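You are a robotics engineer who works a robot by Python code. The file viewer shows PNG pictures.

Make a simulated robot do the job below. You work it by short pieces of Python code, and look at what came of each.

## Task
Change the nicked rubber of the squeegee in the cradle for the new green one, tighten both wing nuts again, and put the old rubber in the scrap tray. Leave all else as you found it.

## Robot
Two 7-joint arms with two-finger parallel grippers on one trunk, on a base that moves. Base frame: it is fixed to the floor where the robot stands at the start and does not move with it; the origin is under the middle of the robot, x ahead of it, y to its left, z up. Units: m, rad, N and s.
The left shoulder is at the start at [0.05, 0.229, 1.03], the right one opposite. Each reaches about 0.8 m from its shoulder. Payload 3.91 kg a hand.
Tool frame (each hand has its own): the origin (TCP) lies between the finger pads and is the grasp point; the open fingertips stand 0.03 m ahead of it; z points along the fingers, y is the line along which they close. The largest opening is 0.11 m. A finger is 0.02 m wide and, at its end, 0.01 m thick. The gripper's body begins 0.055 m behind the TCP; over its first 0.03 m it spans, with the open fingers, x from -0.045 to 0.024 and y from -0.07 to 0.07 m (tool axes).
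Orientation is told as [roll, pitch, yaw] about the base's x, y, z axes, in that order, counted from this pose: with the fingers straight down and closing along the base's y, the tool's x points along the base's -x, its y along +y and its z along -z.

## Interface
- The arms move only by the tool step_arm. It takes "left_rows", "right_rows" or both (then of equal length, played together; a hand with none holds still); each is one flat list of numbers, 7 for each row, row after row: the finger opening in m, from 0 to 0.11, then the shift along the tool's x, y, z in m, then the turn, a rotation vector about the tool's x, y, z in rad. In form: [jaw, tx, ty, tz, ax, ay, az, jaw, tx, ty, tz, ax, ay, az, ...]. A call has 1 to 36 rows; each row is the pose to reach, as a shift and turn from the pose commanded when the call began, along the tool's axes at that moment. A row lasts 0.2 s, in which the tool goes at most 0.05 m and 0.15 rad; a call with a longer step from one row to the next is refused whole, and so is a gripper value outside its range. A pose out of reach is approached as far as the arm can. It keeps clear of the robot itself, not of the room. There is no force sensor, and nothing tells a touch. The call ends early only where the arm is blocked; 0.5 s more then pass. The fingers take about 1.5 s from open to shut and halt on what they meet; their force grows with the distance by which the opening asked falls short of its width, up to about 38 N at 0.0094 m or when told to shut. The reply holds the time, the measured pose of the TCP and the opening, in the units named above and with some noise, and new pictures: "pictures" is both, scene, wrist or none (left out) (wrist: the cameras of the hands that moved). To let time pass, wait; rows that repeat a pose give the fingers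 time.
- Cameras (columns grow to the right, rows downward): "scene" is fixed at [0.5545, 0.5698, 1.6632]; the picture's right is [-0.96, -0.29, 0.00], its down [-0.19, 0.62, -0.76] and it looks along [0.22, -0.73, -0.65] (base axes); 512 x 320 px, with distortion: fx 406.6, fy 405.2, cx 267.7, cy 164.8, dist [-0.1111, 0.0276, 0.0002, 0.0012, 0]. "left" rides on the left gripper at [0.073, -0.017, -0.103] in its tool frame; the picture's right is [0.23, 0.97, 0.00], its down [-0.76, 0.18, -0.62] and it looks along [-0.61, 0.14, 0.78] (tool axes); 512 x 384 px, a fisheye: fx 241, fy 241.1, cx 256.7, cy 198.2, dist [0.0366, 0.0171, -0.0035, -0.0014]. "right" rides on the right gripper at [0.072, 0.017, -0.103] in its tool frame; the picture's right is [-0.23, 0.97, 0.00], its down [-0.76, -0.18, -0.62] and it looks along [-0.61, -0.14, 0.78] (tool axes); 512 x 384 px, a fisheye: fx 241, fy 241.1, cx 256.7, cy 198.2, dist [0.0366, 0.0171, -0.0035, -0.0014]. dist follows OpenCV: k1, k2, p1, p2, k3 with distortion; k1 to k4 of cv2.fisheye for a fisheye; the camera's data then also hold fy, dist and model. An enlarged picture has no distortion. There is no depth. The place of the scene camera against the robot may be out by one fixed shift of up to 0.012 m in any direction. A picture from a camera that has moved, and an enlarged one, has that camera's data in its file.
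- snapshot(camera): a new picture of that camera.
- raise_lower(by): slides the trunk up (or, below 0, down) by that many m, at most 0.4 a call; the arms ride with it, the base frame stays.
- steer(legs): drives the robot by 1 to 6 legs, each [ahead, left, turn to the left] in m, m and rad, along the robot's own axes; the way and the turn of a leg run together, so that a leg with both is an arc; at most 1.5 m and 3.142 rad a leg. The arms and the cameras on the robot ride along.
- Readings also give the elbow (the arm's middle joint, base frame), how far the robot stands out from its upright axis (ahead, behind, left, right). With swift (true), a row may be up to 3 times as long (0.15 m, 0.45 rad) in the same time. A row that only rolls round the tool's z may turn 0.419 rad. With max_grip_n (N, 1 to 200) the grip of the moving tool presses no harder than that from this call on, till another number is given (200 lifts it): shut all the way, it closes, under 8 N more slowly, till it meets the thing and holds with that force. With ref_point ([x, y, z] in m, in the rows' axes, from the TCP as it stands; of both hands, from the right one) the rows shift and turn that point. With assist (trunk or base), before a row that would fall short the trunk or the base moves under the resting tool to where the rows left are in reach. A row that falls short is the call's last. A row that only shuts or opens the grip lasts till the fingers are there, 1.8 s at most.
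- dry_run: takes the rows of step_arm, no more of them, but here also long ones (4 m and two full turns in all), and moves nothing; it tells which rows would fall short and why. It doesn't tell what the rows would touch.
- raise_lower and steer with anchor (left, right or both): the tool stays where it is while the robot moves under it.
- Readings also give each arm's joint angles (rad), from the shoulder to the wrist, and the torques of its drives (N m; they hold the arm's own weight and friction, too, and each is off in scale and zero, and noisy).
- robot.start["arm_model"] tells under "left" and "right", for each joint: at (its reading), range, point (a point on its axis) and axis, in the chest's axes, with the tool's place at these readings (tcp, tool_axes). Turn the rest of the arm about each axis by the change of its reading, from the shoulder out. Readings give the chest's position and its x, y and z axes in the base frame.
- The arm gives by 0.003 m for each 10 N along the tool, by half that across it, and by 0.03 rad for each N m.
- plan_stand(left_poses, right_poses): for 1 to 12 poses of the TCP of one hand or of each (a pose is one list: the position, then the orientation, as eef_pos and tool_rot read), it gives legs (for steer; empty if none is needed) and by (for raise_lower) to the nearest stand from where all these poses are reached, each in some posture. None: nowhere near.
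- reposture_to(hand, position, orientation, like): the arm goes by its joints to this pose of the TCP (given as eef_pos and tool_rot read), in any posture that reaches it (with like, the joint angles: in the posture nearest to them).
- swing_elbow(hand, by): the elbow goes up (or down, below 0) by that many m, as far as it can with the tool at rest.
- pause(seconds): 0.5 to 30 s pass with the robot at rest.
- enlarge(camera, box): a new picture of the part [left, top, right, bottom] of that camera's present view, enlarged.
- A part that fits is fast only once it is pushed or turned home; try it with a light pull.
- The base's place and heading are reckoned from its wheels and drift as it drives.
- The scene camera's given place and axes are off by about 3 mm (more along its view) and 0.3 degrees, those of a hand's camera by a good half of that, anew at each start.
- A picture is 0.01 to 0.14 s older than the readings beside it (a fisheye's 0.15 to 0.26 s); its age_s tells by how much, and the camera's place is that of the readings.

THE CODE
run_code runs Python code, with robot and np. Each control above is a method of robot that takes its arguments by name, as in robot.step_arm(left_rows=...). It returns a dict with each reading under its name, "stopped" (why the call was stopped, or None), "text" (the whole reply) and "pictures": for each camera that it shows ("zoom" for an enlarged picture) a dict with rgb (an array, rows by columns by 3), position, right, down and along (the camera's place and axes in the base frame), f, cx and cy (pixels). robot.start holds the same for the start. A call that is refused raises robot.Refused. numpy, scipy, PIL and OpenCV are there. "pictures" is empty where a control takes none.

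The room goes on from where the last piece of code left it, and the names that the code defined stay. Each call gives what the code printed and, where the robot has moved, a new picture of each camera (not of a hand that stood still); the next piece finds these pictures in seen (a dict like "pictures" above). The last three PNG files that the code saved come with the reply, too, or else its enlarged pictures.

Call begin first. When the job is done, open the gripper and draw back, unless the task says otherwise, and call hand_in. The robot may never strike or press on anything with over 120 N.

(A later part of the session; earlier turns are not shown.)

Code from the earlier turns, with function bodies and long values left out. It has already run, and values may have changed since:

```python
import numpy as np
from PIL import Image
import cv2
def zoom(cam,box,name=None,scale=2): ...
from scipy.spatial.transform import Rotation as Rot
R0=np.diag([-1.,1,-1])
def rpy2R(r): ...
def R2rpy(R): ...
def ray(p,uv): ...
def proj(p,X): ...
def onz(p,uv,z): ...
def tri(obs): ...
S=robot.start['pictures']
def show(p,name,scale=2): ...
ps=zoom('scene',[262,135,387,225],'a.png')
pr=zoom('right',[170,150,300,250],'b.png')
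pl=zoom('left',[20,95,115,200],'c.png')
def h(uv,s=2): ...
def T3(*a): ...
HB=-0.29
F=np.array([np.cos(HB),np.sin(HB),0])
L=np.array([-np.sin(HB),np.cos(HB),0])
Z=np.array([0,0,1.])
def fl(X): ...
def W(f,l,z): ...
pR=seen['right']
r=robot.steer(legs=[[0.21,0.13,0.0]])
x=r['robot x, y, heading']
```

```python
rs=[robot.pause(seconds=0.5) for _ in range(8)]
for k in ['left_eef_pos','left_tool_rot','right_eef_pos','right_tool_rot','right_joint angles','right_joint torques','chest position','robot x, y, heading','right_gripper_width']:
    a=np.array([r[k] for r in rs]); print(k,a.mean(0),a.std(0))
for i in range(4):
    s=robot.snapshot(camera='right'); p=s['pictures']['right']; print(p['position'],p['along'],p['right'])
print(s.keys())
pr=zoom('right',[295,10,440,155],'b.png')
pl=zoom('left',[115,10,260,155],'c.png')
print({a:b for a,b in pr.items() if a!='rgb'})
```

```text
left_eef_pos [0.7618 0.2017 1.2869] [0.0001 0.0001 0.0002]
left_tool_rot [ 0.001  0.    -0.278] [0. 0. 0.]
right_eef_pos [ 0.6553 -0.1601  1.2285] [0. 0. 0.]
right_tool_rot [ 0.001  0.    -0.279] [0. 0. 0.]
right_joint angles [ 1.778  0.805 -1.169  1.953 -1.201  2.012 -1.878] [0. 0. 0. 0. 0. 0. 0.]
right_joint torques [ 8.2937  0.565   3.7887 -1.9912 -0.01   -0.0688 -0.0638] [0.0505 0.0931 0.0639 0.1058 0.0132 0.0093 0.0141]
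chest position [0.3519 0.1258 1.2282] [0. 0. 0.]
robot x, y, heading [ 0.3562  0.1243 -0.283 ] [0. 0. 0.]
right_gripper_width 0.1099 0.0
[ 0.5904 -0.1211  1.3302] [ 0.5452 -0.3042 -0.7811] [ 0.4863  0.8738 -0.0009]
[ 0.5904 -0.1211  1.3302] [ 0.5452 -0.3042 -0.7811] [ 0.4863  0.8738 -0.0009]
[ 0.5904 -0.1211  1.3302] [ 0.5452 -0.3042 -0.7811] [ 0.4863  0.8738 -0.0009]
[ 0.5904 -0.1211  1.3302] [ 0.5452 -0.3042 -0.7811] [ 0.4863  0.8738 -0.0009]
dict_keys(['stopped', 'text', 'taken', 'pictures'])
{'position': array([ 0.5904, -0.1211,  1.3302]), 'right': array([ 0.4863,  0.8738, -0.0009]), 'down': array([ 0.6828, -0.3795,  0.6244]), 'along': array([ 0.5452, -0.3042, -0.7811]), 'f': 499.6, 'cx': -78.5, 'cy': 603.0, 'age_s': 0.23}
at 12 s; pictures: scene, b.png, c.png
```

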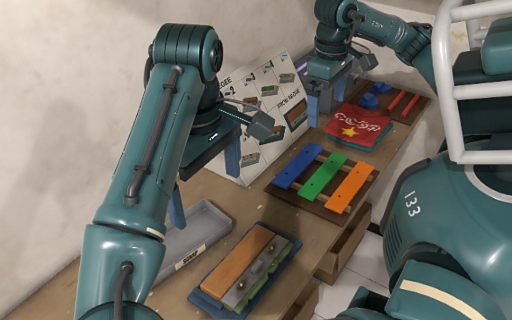

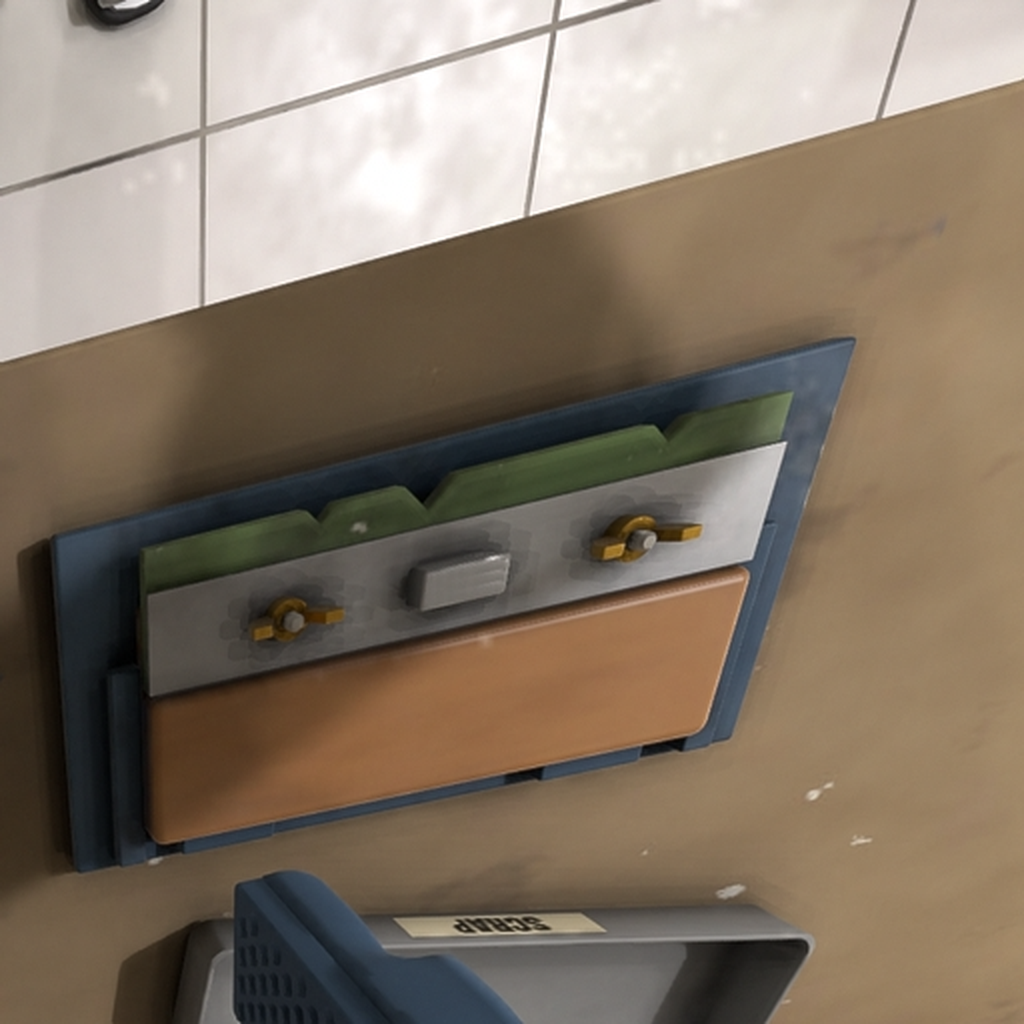

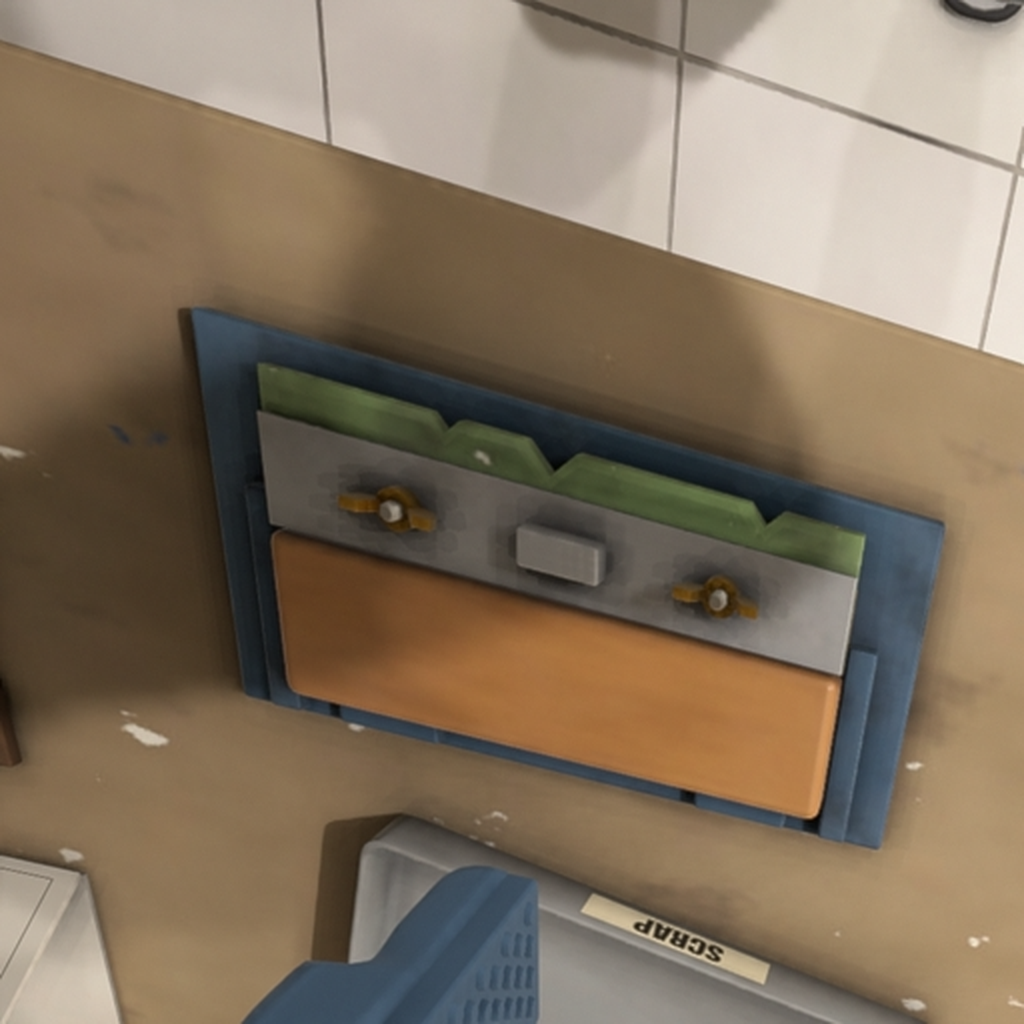

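```python
pts={'studR':((294,621),(391,511)),'studL':((646,541),(718,601)),
'bar fR':((148,594),(258,412)),'bar fL':((786,441),(858,576)),'bar bR':((149,696),(271,526)),'bar bL':((752,560),(842,675)),
'rub fR':((142,549),(258,365)),'rub fL':((792,392),(865,536)),
'knob fR':((424,568),(517,535)),'knob bL':((506,593),(598,587)),
'handle fR':((153,703),(276,533)),'handle fL':((746,572),(837,684)),'handle bR':((160,840),(292,690)),'handle bL':((702,728),(815,816)),
'cradle fR':((53,537),(193,309)),'cradle fL':((855,338),(944,522)),'cradle bL':((728,740),(880,849)),'cradle bR':((77,870),(245,693)),
'spot':((817,793),(914,1005)),'spot2':((437,373),(608,357)),
'wingR R':((254,635),(340,501)),'wingR L':((342,614),(434,526)),'wingL R':((603,553),(673,595)),'wingL L':((699,530),(756,613))}
P0={}
for k,(a,b) in pts.items():
    X,e=T3((pr,a),(pl,b)); P0[k]=X; print(k,X,fl(X),e)
```

```text
studR [ 0.7267 -0.0055  0.9043] [0.6979 0.2025 0.9043] [0.001, 0.001]
studL [0.761  0.1085 0.9071] [0.6982 0.3216 0.9071] [0.0007, 0.0007]
bar fR [ 0.6956 -0.0479  0.8905] [0.6803 0.153  0.8905] [0.0014, 0.0014]
bar fL [0.7578 0.1607 0.8921] [0.6802 0.3707 0.8921] [0.0002, 0.0002]
bar bR [ 0.73   -0.0587  0.8896] [0.7163 0.1525 0.8896] [0.0015, 0.0015]
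bar bL [0.7922 0.1506 0.8922] [0.7161 0.3708 0.8922] [0.0004, 0.0004]
rub fR [ 0.6821 -0.0445  0.8855] [0.6664 0.1524 0.8855] [0.0018, 0.0018]
rub fL [0.745  0.1645 0.8883] [0.6668 0.3707 0.8883] [0.0005, 0.0005]
knob fR [0.7343 0.039  0.9048] [0.6925 0.2473 0.9048] [0.0029, 0.0029]
knob bL [0.7544 0.0639 0.9056] [0.7047 0.277  0.9056] [0.0006, 0.0006]
handle fR [ 0.7328 -0.058   0.8896] [0.7188 0.154  0.8896] [0.001, 0.001]
handle fL [0.7953 0.1483 0.8929] [0.7197 0.3695 0.8929] [0.0004, 0.0004]
handle bR [ 0.7862 -0.0731  0.8925] [0.7743 0.1548 0.8925] [0.0014, 0.0014]
handle bL [0.8475 0.1325 0.8938] [0.7742 0.3693 0.8938] [0.0002, 0.0002]
cradle fR [ 0.6653 -0.0701  0.8669] [0.6576 0.1231 0.8669] [0.0018, 0.0018]
cradle fL [0.7442 0.1943 0.8712] [0.6576 0.399  0.8712] [0.0, 0.0]
cradle bL [0.8726 0.1569 0.8687] [0.7913 0.3998 0.8687] [0.0002, 0.0002]
cradle bR [ 0.792  -0.1084  0.8666] [0.79   0.1226 0.8666] [0.0011, 0.0011]
spot [0.9183 0.1735 0.8973] [0.8304 0.4288 0.8973] [0.0181, 0.0181]
spot2 [0.6871 0.072  0.8565] [0.6378 0.2655 0.8565] [0.0005, 0.0005]
wingR R [ 0.7225 -0.0207  0.9088] [0.6983 0.1867 0.9088] [0.0009, 0.0009]
wingR L [0.7319 0.0097 0.9073] [0.6985 0.2186 0.9073] [0.0008, 0.0008]
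wingL R [0.7569 0.093  0.9106] [0.6987 0.3056 0.9106] [0.0014, 0.0014]
wingL L [0.765  0.1228 0.9107] [0.6979 0.3365 0.9107] [0.0007, 0.0007]
at 12 s; pictures: none, as the robot has not moved
```

```python
from scipy.spatial.transform import Slerp
last=rs[-1]
cmd={hd:[np.array(last[hd+'_eef_pos']),rpy2R(last[hd+'_tool_rot'])] for hd in ['left','right']}
jaw={'left':0.11,'right':0.11}
def ori(yaw=0,pitch=0,roll=0):
    # yaw relative to bench; pitch>0: fingers lean forward; roll about the leaned tool's z
    return Rot.from_euler('z',HB+yaw).as_matrix()@Rot.from_euler('y',-pitch).as_matrix()@R0@Rot.from_euler('z',roll).as_matrix()
def meas(hd,r=None):
    r=r or last
    return np.array(r[hd+'_eef_pos']),rpy2R(r[hd+'_tool_rot'])
def sync(hd): cmd[hd]=list(meas(hd))
def rel(hd,p,R,j):
    p0,Rr=cmd[hd]
    return [float(j),*map(float,Rr.T@(p-p0)),*map(float,Rot.from_matrix(Rr.T@R).as_rotvec())]
def interp(p0,Ra,p,R,v=0.03,w=0.12,nmin=1):
    rv=Rot.from_matrix(Ra.T@R).as_rotvec()
    n=max(nmin,int(np.ceil(np.linalg.norm(p-p0)/v-1e-9)),int(np.ceil(np.linalg.norm(rv)/w-1e-9)))
    return [(p0+(p-p0)*i/n,Ra@Rot.from_rotvec(rv*i/n).as_matrix()) for i in range(1,n+1)]
def status(hd):
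    p,R=meas(hd); pc,Rc=cmd[hd]
    print(hd,'t',last['clock'],'cmd',fl(pc),'err mm',np.round(fl(p-pc)*1000,1),'rot err',np.round(Rot.from_matrix(R@Rc.T).as_rotvec(),3),'w',last[hd+'_gripper_width'],'q',last[hd+'_joint angles'],'stop',last['stopped'])
class Stop(Exception): pass
def play(hd,path,quiet=False,**kw):
    # path: list of (p,R,jaw)
    global last
    for i in range(0,len(path),36):
        ch=path[i:i+36]
        rows=sum([rel(hd,*c) for c in ch],[])
        last=robot.step_arm(**{hd+'_rows':rows},pictures='none',**kw)
        cmd[hd]=[np.array(ch[-1][0]),ch[-1][1]]; jaw[hd]=ch[-1][2]
        if last['stopped']:
            status(hd); print(last['text']); sync(hd); raise Stop(last['stopped'])
    if not quiet: status(hd)
    return last
def mv(hd,p=None,R=None,j=None,v=0.03,w=0.12,hold=0,quiet=False,**kw):
    p0,Ra=cmd[hd]
    p=p0 if p is None else np.array(p); R=Ra if R is None else R; j=jaw[hd] if j is None else j
    path=[(a,b,j) for a,b in interp(p0,Ra,p,R,v,w)]
    path+= [path[-1]]*hold
    return play(hd,path,quiet,**kw)
def dry(hd,wps,j=None):
    p0,Ra=cmd[hd]; path=[]
    for p,R in wps:
        path+=interp(p0,Ra,p,R,0.1,0.3); p0,Ra=p,R
    rows=sum([rel(hd,a,b,jaw[hd] if j is None else j) for a,b in path],[])
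    r=robot.dry_run(**{hd+'_rows':rows}); print(r['text']); return r
dry('left',[(W(0.69,0.45,1.10),ori(-np.pi/2,0.96)),(W(0.69,0.45,0.94),ori(-np.pi/2,0.96))])
dry('right',[(W(0.70,0.2,1.05),ori()),(W(0.70,0.2,0.92),ori()),(W(0.70,0.32,0.92),ori())])
```

```text
every row is in reach
every row is in reach
at 12 s; pictures: scene
```

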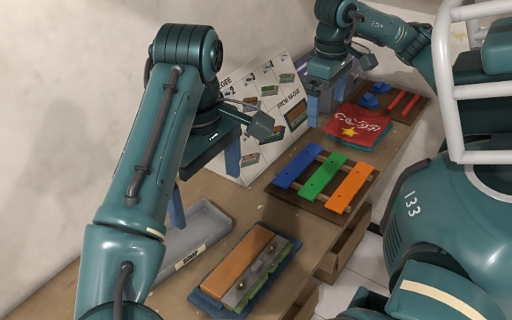

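```python
mv('left',W(0.69,0.45,1.10),ori(-np.pi/2,0.96))
mv('left',W(0.69,0.45,0.96),ori(-np.pi/2,0.96))
mv('right',W(0.72,0.15,1.03),ori())
```

```text
left t 15.2 cmd [0.69 0.45 1.1 ] err mm [ 1.3 -1.2 -0.6] rot err [-0.005 -0.005 -0.003] w 0.1101 q [1.237, 1.36, -1.264, 1.946, 2.379, -1.121, -1.225] stop None
left t 16.7 cmd [0.69 0.45 0.96] err mm [ 0.3  0.2 -0.5] rot err [-0.002 -0.004 -0.001] w 0.1101 q [0.993, 1.265, -1.403, 1.81, 2.354, -0.927, -1.548] stop None
right t 18.9 cmd [0.72 0.15 1.03] err mm [ 0.5 -0.  -2.2] rot err [-0.004  0.     0.001] w 0.1099 q [1.585, 0.506, -1.616, 1.848, -1.571, 1.532, -1.789] stop None
at 19 s; pictures: scene, right, left
```

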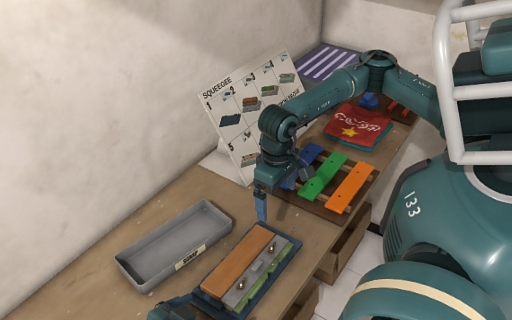

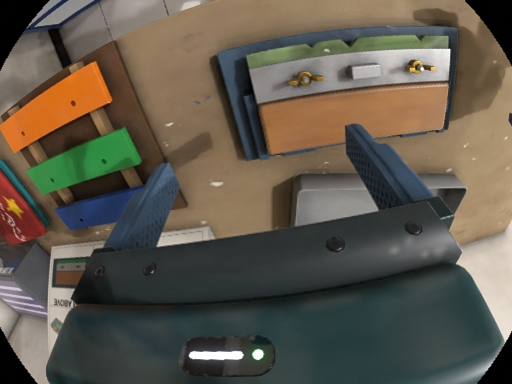

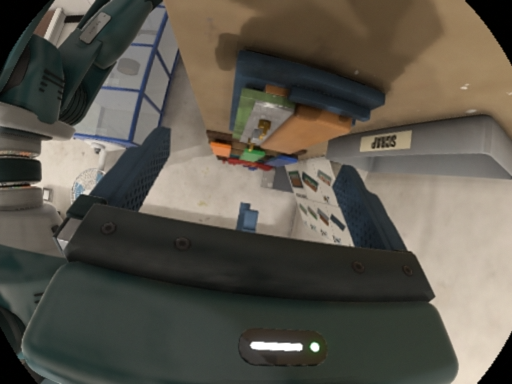

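```python
def campose(cam):
    return robot.snapshot(camera=cam)['pictures'][cam]
def look(cam,X,size,name=None,up=None,N=1024,base=None):
    b=base or campose(cam)
    X=np.array(X); o=np.array(b['position']); d=X-o; dist=np.linalg.norm(d); d/=dist
    if up is None: up=Z if abs(d[2])<0.75 else F
    rt=np.cross(d,up); rt/=np.linalg.norm(rt); dn=np.cross(d,rt)
    cs=np.array([X+size/2*(np.cos(a)*rt+np.sin(a)*dn) for a in np.linspace(0,2*np.pi,16,endpoint=False)])
    uv=proj(b,cs); H,Wd=b['rgb'].shape[:2]
    box=[max(0,uv[:,0].min()),max(0,uv[:,1].min()),min(Wd,uv[:,0].max()),min(H,uv[:,1].max())]
    z=robot.enlarge(camera=cam,box=[int(round(v)) for v in box])['pictures']['zoom']
    f=N*dist/size
    v={'position':np.array(z['position']),'right':rt,'down':dn,'along':d,'f':f,'cx':(N-1)/2,'cy':(N-1)/2,'src':z}
    Kv=np.array([[f,0,v['cx']],[0,f,v['cy']],[0,0,1]]); Kz=np.array([[z['f'],0,z['cx']],[0,z['f'],z['cy']],[0,0,1]])
    Hm=Kz@np.array([z['right'],z['down'],z['along']])@np.array([rt,dn,d]).T@np.linalg.inv(Kv)
    v['rgb']=cv2.warpPerspective(z['rgb'],Hm,(N,N),flags=cv2.INTER_CUBIC|cv2.WARP_INVERSE_MAP)
    if name: Image.fromarray(v['rgb']).save(name)
    return v
va=look('left',W(0.70,0.37,0.885),0.09,'a.png')
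vb=look('right',W(0.698,0.2025,0.90),0.07,'b.png')
vc=look('right',W(0.698,0.3216,0.90),0.07,'c.png')
```

```text
at 19 s; pictures: a.png, b.png, c.png
```

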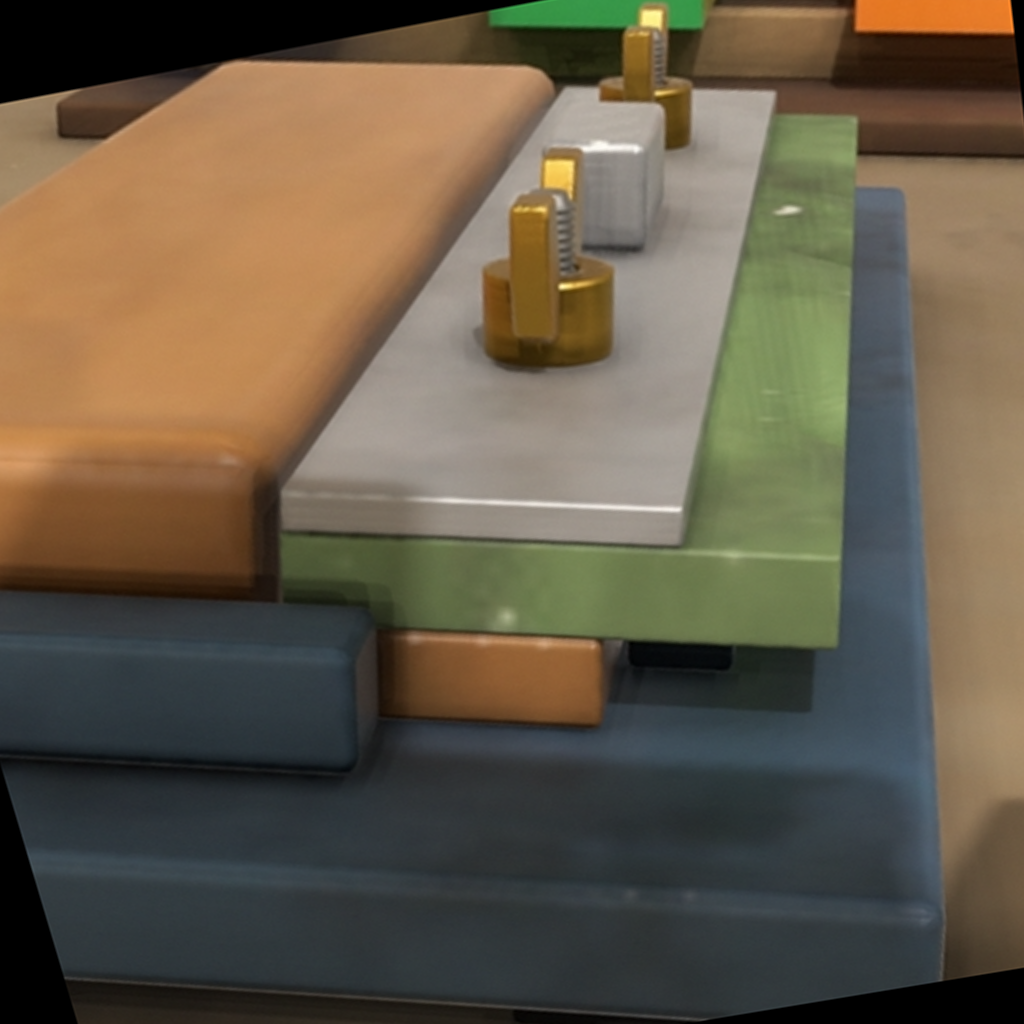

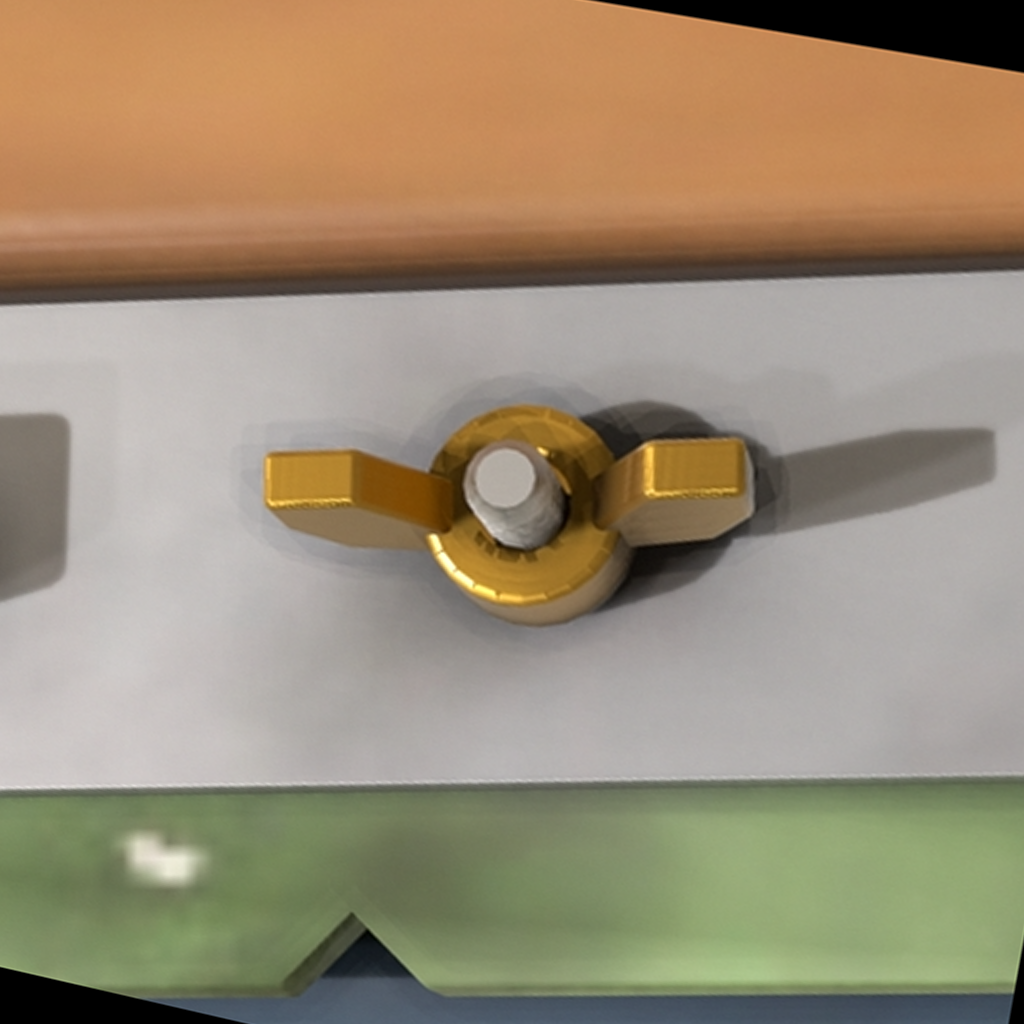

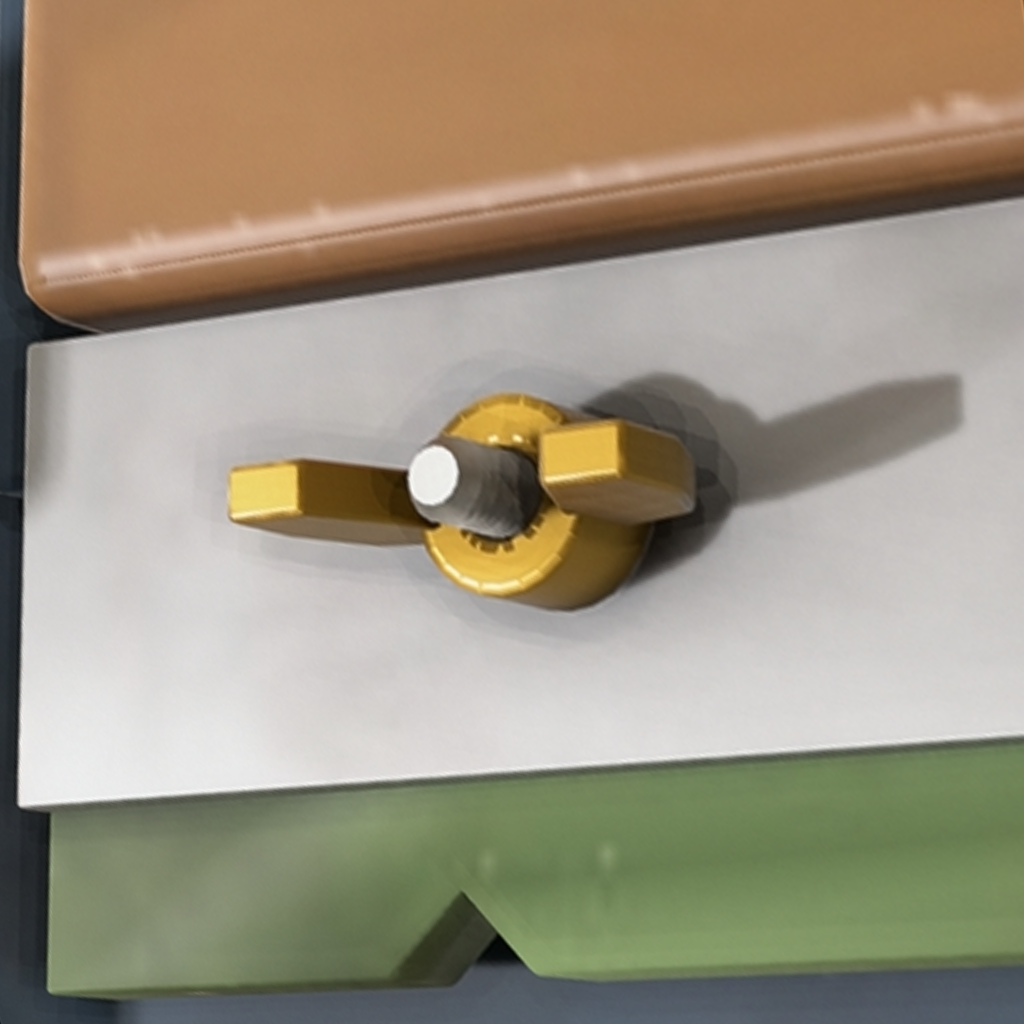

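```python
def onl(p,uv,l):
    o,d=ray(p,uv); return o+d*(l-o@L)/(d@L)
def onf(p,uv,f):
    o,d=ray(p,uv); return o+d*(f-o@F)/(d@F)
for k,uv in {'bar top back':(283,492),'bar top front':(684,508),'bar bot front':(683,544),'rub top front':(839,558),'rub bot front':(837,646),'rub top back':(283,533),'ledge top front':(603,641),'ledge bot front':(602,724),'handle top':(200,440),'handle face':(256,520)}.items():
    print(k,fl(onl(va,uv,0.371)))
for k,uv in {'cradle top':(940,912),'cradle bot':(700,1017)}.items(): print(k,fl(onl(va,uv,0.399)))
for k,uv in {'nut base L':(484,345),'nut base R':(612,348),'nut top L':(483,270),'nut top R':(614,272),'stud top':(556,193)}.items(): print(k,fl(onl(va,uv,0.3216)))
print('wing',T3((va,(2*531,2*200)),(vc,(2*265,2*490))),fl(tri([(va,(531,200)),(vc,(265,490))])[0]))
print('wing2',fl(tri([(va,(562,153)),(vc,(580,450))])[0]))
print('studL',fl(tri([(va,(556,193)),(vc,(434,475))])[0]))
print('studR',fl(onz(vb,(504,478),0.907)),fl(onz(vb,(504,478),0.905)))
vd=look('left',W(0.698,0.3216,0.90),0.035,'a.png')
ve=look('scene',W(0.698,0.3216,0.90),0.15,'b.png')
```

```text
bar top back [0.7202 0.371  0.8862]
bar top front [0.6848 0.371  0.8864]
bar bot front [0.6848 0.371  0.883 ]
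rub top front [0.6713 0.371  0.8824]
rub bot front [0.6711 0.371  0.8742]
rub top back [0.7203 0.371  0.8824]
ledge top front [0.6917 0.371  0.8736]
ledge bot front [0.6917 0.371  0.8656]
handle top [0.7276 0.371  0.8908]
handle face [0.7228 0.371  0.8835]
cradle top [0.6625 0.399  0.8636]
cradle bot [0.6809 0.399  0.8529]
nut base L [0.7093 0.3216 0.8866]
nut base R [0.6957 0.3216 0.8868]
nut top L [0.7094 0.3216 0.8947]
nut top R [0.6956 0.3216 0.895 ]
stud top [0.7017 0.3216 0.9032]
wing (array([0.7689, 0.1239, 0.9058]), [0.001, 0.001]) [0.7013 0.3386 0.9058]
wing2 [0.7013 0.3128 0.9054]
studL [0.7008 0.3255 0.9039]
studR [0.6988 0.202  0.907 ] [0.6992 0.2023 0.905 ]
at 19 s; pictures: a.png, b.png
```

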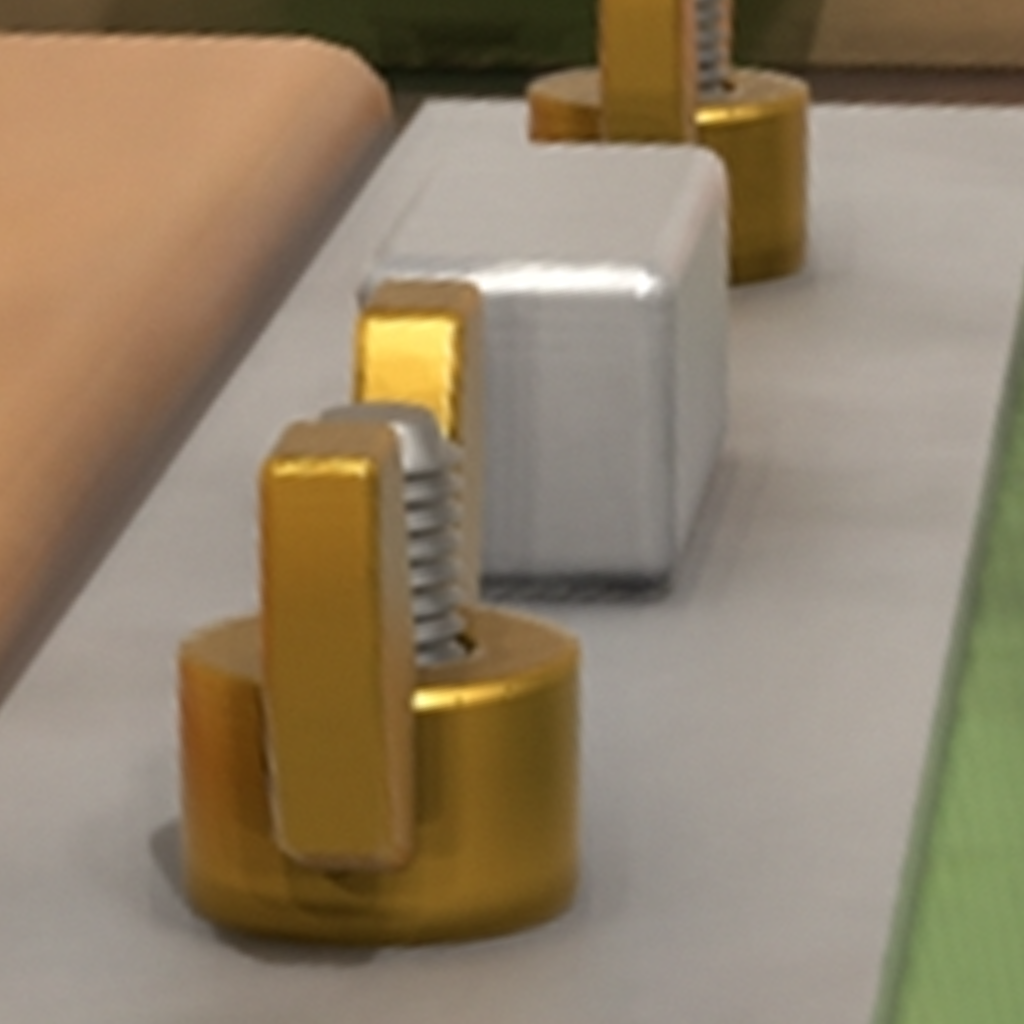

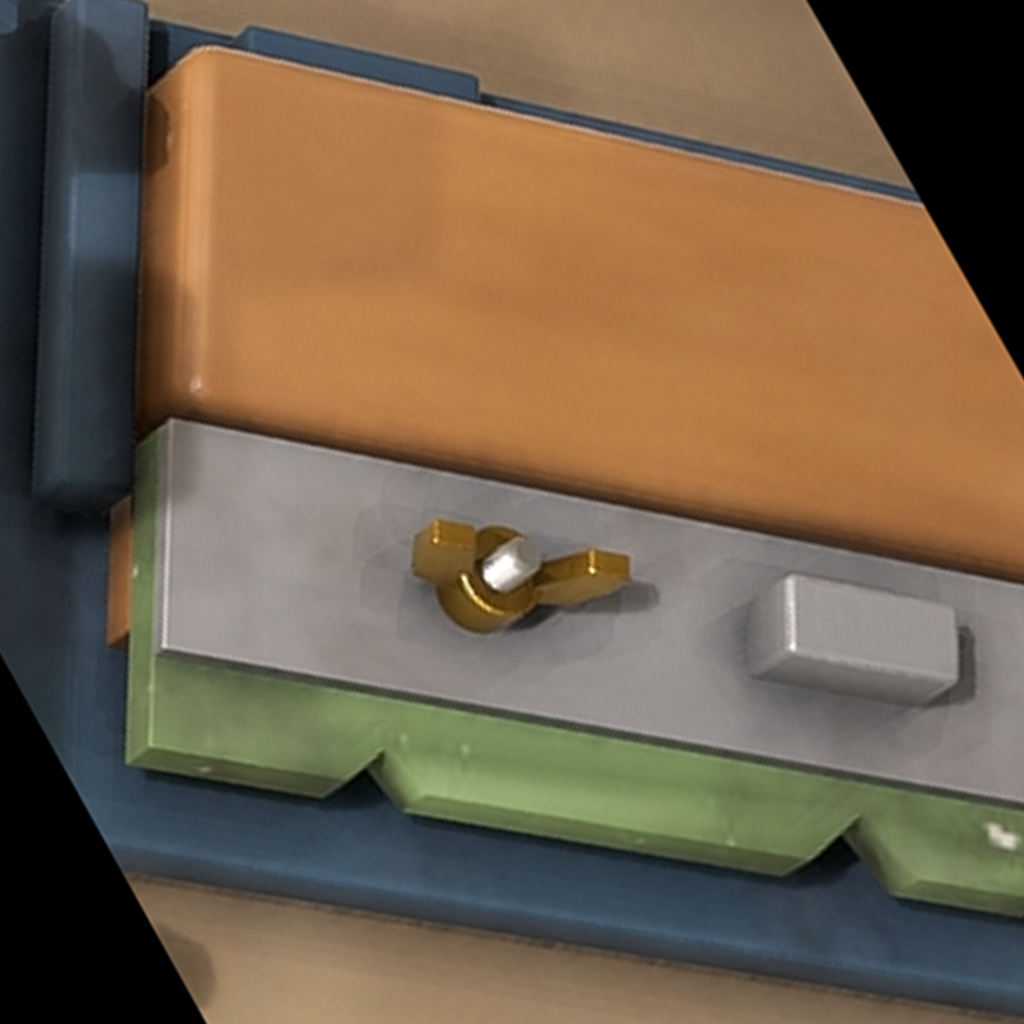

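```python
def roll_to(hd,th,p=None,j=None,step=0.4,quiet=True,hold=0,**kw):
    # pure roll about vertical tool; TH keeps the unwrapped roll
    t0=TH[hd]; p0=cmd[hd][0]; p=p0 if p is None else np.array(p); j=jaw[hd] if j is None else j
    if np.linalg.norm(p-p0)>1e-9: step=min(step,0.14)
    n=max(1,int(np.ceil(abs(th-t0)/step)),int(np.ceil(np.linalg.norm(p-p0)/0.03)))
    path=[(p0+(p-p0)*i/n,ori(roll=t0+(th-t0)*i/n),j) for i in range(1,n+1)]
    path+=[path[-1]]*hold
    # rotation vectors written unwrapped
    global last
    for i in range(0,len(path),36):
        ch=path[i:i+36]; tb=TH[hd]; rows=[]
        for k,c in enumerate(ch):
            tk=t0+(th-t0)*min(i+k+1,n)/n
            rows+=rel(hd,*c)[:4]+[0.,0.,float(tk-tb)]
        last=robot.step_arm(**{hd+'_rows':rows},pictures='none',**kw)
        cmd[hd]=[np.array(ch[-1][0]),ch[-1][1]]; jaw[hd]=j; TH[hd]=tk
        if last['stopped']:
            status(hd); print(last['text']); raise Stop(last['stopped'])
    if not quiet: status(hd)
TH={'right':0.,'left':0.}
def settle(t=0.5):
    global last
    last=robot.pause(seconds=t); return last
def grab(cam,X,size,base=None):
    return look(cam,X,size,base=base,N=256)['src']
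mv('left',W(0.69,0.50,0.98))
sR=W(0.699,0.2025,0.904); sL=W(0.699,0.3225,0.904)
cal={'right':[],'left':[]}
def calshot(hd):
    settle(); status(hd)
    b=campose(hd); rec={'cmd':[cmd[hd][0].copy(),cmd[hd][1].copy()],'meas':meas(hd),'q':last[hd+'_joint angles'],'base':b,'z':{}}
    for k,X in [('R',sR),('L',sL)]:
        uv=proj(b,X)
        if 10<uv[0]<502 and 10<uv[1]<235: rec['z'][k]=grab(hd,X,0.06,b)
    cal[hd].append(rec)
mv('right',W(0.70,0.262,1.0),ori())
for th in [-0.9,0,0.8,1.57,2.35,3.14,3.9,4.4]:
    roll_to('right',th); calshot('right')
print([list(r['z']) for r in cal['right']])
```

```text
left t 19.7 cmd [0.69 0.5  0.98] err mm [-0.4 -2.3 -0.6] rot err [-0.001 -0.005 -0.001] w 0.1101 q [0.997, 1.354, -1.349, 1.758, 2.421, -1.065, -1.614] stop None
right t 21.0 cmd [0.7   0.262 1.   ] err mm [ 3.1  0.4 -2.9] rot err [-0.005  0.     0.001] w 0.1099 q [1.541, 0.155, -1.663, 1.649, -1.609, 1.478, -1.634] stop None
right t 22.5 cmd [0.7   0.262 1.   ] err mm [ 0.5  0.2 -1.6] rot err [ 0.001 -0.002 -0.003] w 0.1099 q [1.546, 0.159, -1.669, 1.66, -1.606, 1.47, -2.524] stop None
right t 24.1 cmd [0.7   0.262 1.   ] err mm [ 0.5 -0.6 -1. ] rot err [-0.002 -0.001  0.002] w 0.1099 q [1.536, 0.159, -1.656, 1.658, -1.614, 1.485, -1.63] stop None
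right t 25.4 cmd [0.7   0.262 1.   ] err mm [-0.1 -0.9 -1.3] rot err [-0.001  0.    -0.001] w 0.1099 q [1.524, 0.159, -1.642, 1.656, -1.621, 1.497, -0.829] stop None
right t 26.7 cmd [0.7   0.262 1.   ] err mm [ 0.1 -0.4 -0.6] rot err [ 0.001  0.001 -0.003] w 0.1099 q [1.511, 0.161, -1.628, 1.656, -1.634, 1.51, -0.061] stop None
right t 27.9 cmd [0.7   0.262 1.   ] err mm [ 0.8  1.2 -1.1] rot err [0.003 0.004 0.003] w 0.1099 q [1.496, 0.164, -1.611, 1.656, -1.646, 1.524, 0.712] stop None
right t 29.3 cmd [0.7   0.262 1.   ] err mm [ 1.1  1.1 -1. ] rot err [ 0.  0. -0.] w 0.1099 q [1.487, 0.162, -1.606, 1.658, -1.658, 1.531, 1.508] stop None
right t 30.6 cmd [0.7   0.262 1.   ] err mm [ 1.  1. -1.] rot err [-0.003 -0.001 -0.001] w 0.1099 q [1.468, 0.164, -1.583, 1.658, -1.676, 1.552, 2.269] stop None
right t 31.9 cmd [0.7   0.262 1.   ] err mm [-0.2 -0.   0. ] rot err [ 0.  0. -0.] w 0.1099 q [1.452, 0.164, -1.566, 1.66, -1.688, 1.567, 2.765] stop None
[['R', 'L'], ['R', 'L'], ['R', 'L'], ['R', 'L'], ['R', 'L'], ['R', 'L'], ['R', 'L'], ['R', 'L']]
at 32 s; pictures: scene, right, left, 089_zoom.png, 093_zoom.png, 094_zoom.png
```

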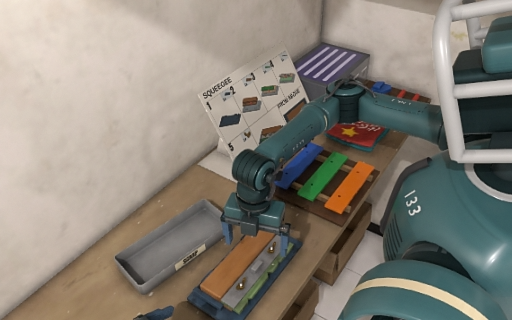

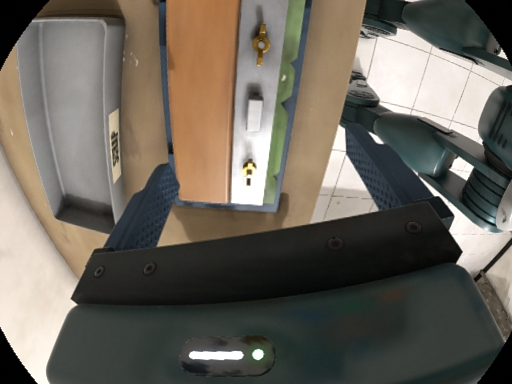

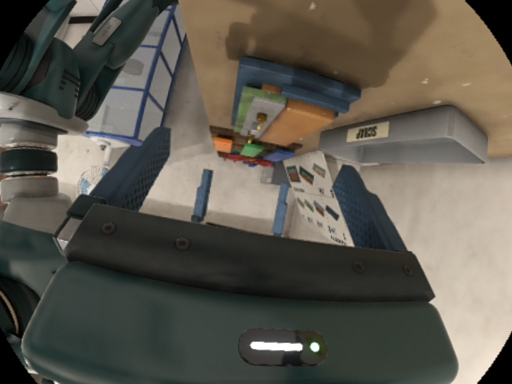

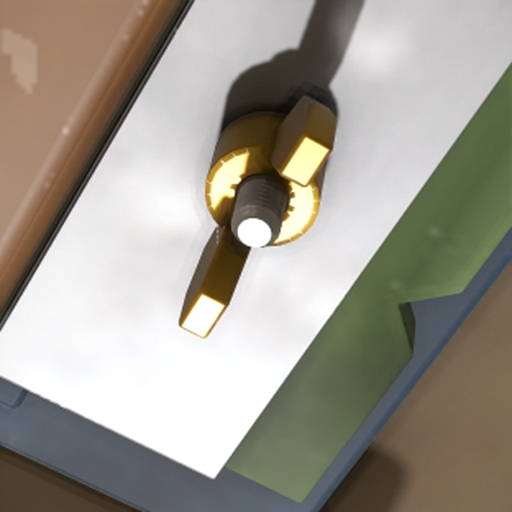

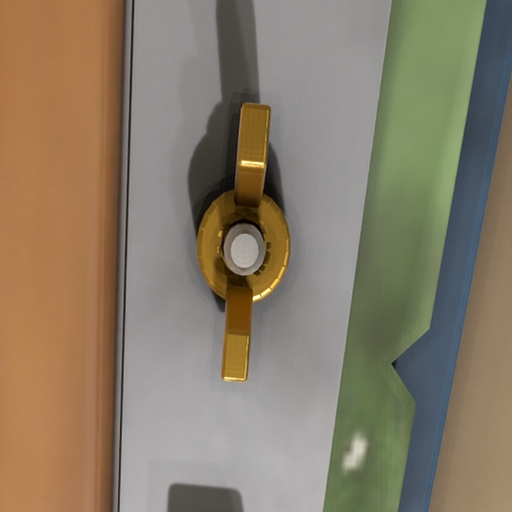

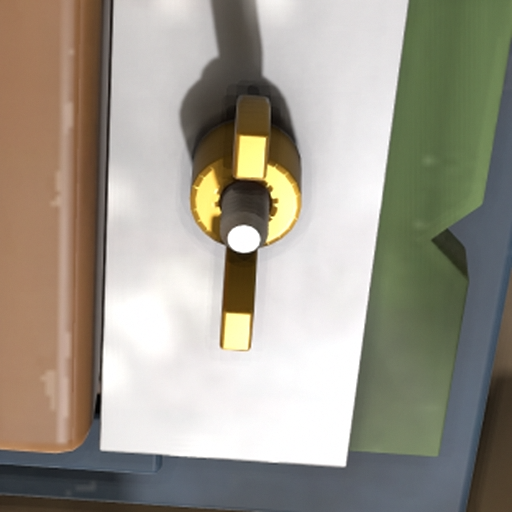

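```python
for th,pp in [(3.14,W(0.70,0.24,0.96)),(1.57,W(0.70,0.22,0.96)),(0,W(0.70,0.25,0.96)),(0,W(0.76,0.26,0.98)),(0,W(0.66,0.24,1.06)),(0,W(0.72,0.18,1.06))]:
    roll_to('right',th); roll_to('right',th,pp); calshot('right')
def ortho(p,X,size,N=400,e1=None,e2=None):
    # picture on the plane through X: columns along e1, rows along e2
    e1=-L if e1 is None else e1; e2=-F if e2 is None else e2
    g=(np.arange(N)-(N-1)/2)*size/N
    G=X+g[None,:,None]*e1+g[:,None,None]*e2
    uv=proj(p,G.reshape(-1,3)).reshape(N,N,2).astype(np.float32)
    im=cv2.remap(p['rgb'],uv[...,0],uv[...,1],cv2.INTER_CUBIC)
    return im,(lambda u,v: X+(u-(N-1)/2)*size/N*e1+(v-(N-1)/2)*size/N*e2)
def disc(p,X,rad=(0.0017,0.0023),search=0.005,size=0.02,N=250,sign=1,**kw):
    im,toW=ortho(p,X,size,N,**kw); s=size/N
    g=cv2.GaussianBlur(im.astype(np.float32).mean(2) if sign<0 else im.astype(np.float32)[...,2],(0,0),1.0)
    gx=cv2.Sobel(g,cv2.CV_32F,1,0); gy=cv2.Sobel(g,cv2.CV_32F,0,1); m=np.hypot(gx,gy); k=1/(m+25)
    gx*=k; gy*=k; best=(-1e9,)
    for r in np.arange(rad[0]/s,rad[1]/s,0.5):
        n=int(r+4); yy,xx=np.mgrid[-n:n+1,-n:n+1]; rr=np.hypot(xx,yy)+1e-9; w=np.exp(-(rr-r)**2/2/0.8**2); w/=w.sum()
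        sc=-sign*(cv2.filter2D(gx,-1,(w*xx/rr).astype(np.float32))+cv2.filter2D(gy,-1,(w*yy/rr).astype(np.float32)))
        Y,Xx=np.mgrid[:N,:N]; sc[np.hypot(Y-N/2,Xx-N/2)>search/s]=-9
        v,u=np.unravel_index(sc.argmax(),sc.shape)
        if sc[v,u]>best[0]: best=(sc[v,u],u,v,r)
    sc,u,v,r=best; im=im.copy(); cv2.circle(im,(int(u),int(v)),int(round(r)),(255,0,0),1); cv2.putText(im,'%.2f r%.2f'%(sc,r*s*1000),(3,14),0,0.45,(255,0,255),1)
    Xw=toW(u,v)
    return Xw,proj(p,Xw),sc,im
def tiles(ims,name,nc=6):
    ims=list(ims)
    while len(ims)%nc: ims.append(np.zeros_like(ims[0]))
    Image.fromarray(np.vstack([np.hstack(ims[i:i+nc]) for i in range(0,len(ims),nc)])).save(name)
ims=[]
for rec in cal['right']:
    rec['uv']={}
    for k,X in [('R',sR),('L',sL)]:
        if k in rec['z']:
            Xw,uv,sc,im=disc(rec['z'][k],X); rec['uv'][k]=uv; ims.append(im); print(k,fl(Xw),round(sc,2),end='  ')
    print()
tiles(ims,'a.png')
```

```text
right t 34.6 cmd [0.7  0.24 0.96] err mm [ 1.   1.  -1.9] rot err [-0.005  0.003 -0.   ] w 0.1099 q [1.421, 0.225, -1.655, 1.689, -1.733, 1.475, 1.487] stop None
right t 36.9 cmd [0.7  0.22 0.96] err mm [ 0.6  1.9 -1.2] rot err [-0.003 -0.002  0.   ] w 0.1099 q [1.473, 0.283, -1.714, 1.747, -1.698, 1.421, -0.08] stop None
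right t 39.2 cmd [0.7  0.25 0.96] err mm [ 0.3  0.3 -0.7] rot err [-0.002 -0.002 -0.   ] w 0.1099 q [1.518, 0.18, -1.756, 1.667, -1.644, 1.382, -1.632] stop None
right t 41.0 cmd [0.76 0.26 0.98] err mm [ 0.3 -0.9 -2.2] rot err [-0.002 -0.002 -0.   ] w 0.1099 q [1.536, 0.119, -1.716, 1.415, -1.585, 1.419, -1.831] stop None
right t 43.2 cmd [0.66 0.24 1.06] err mm [-0.2  0.3 -1.9] rot err [-0.002 -0.002 -0.   ] w 0.1099 q [1.679, 0.241, -1.609, 1.864, -1.477, 1.531, -1.511] stop None
right t 45.1 cmd [0.72 0.18 1.06] err mm [-0.6  0.  -0.3] rot err [-0.002 -0.002 -0.   ] w 0.1099 q [1.667, 0.41, -1.628, 1.794, -1.491, 1.532, -1.752] stop None
R [0.695  0.2016 0.904 ] 0.52  L [0.6988 0.321  0.904 ] 0.86  
R [0.6963 0.2039 0.904 ] 0.65  L [0.7    0.3219 0.904 ] 0.79  
R [0.6985 0.2065 0.904 ] 0.57  L [0.6998 0.3242 0.904 ] 0.87  
R [0.7011 0.2069 0.904 ] 0.5  L [0.7025 0.325  0.904 ] 0.71  
R [0.703 0.205 0.904] 0.61  L [0.7025 0.3226 0.904 ] 0.86  
R [0.7034 0.2005 0.904 ] 0.4  L [0.7039 0.323  0.904 ] 0.48  
R [0.7013 0.1981 0.904 ] 0.59  L [0.7021 0.3199 0.904 ] 0.89  
R [0.7006 0.1979 0.904 ] 0.83  L [0.7011 0.3196 0.904 ] 0.92  
R [0.7022 0.2005 0.904 ] 0.54  L [0.7032 0.3227 0.904 ] 0.83  
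R [0.7007 0.2069 0.904 ] 0.63  
R [0.6966 0.2043 0.904 ] 0.6  L [0.6982 0.3237 0.904 ] 0.41  
R [0.6962 0.2044 0.904 ] 0.72  L [0.6984 0.3225 0.904 ] 0.87  
R [0.6942 0.2037 0.904 ] 0.61  L [0.6989 0.3225 0.904 ] 0.81  
R [0.6978 0.2013 0.904 ] 0.74  L [0.6986 0.3229 0.904 ] 0.91
at 45 s; pictures: scene, right, a.png
```

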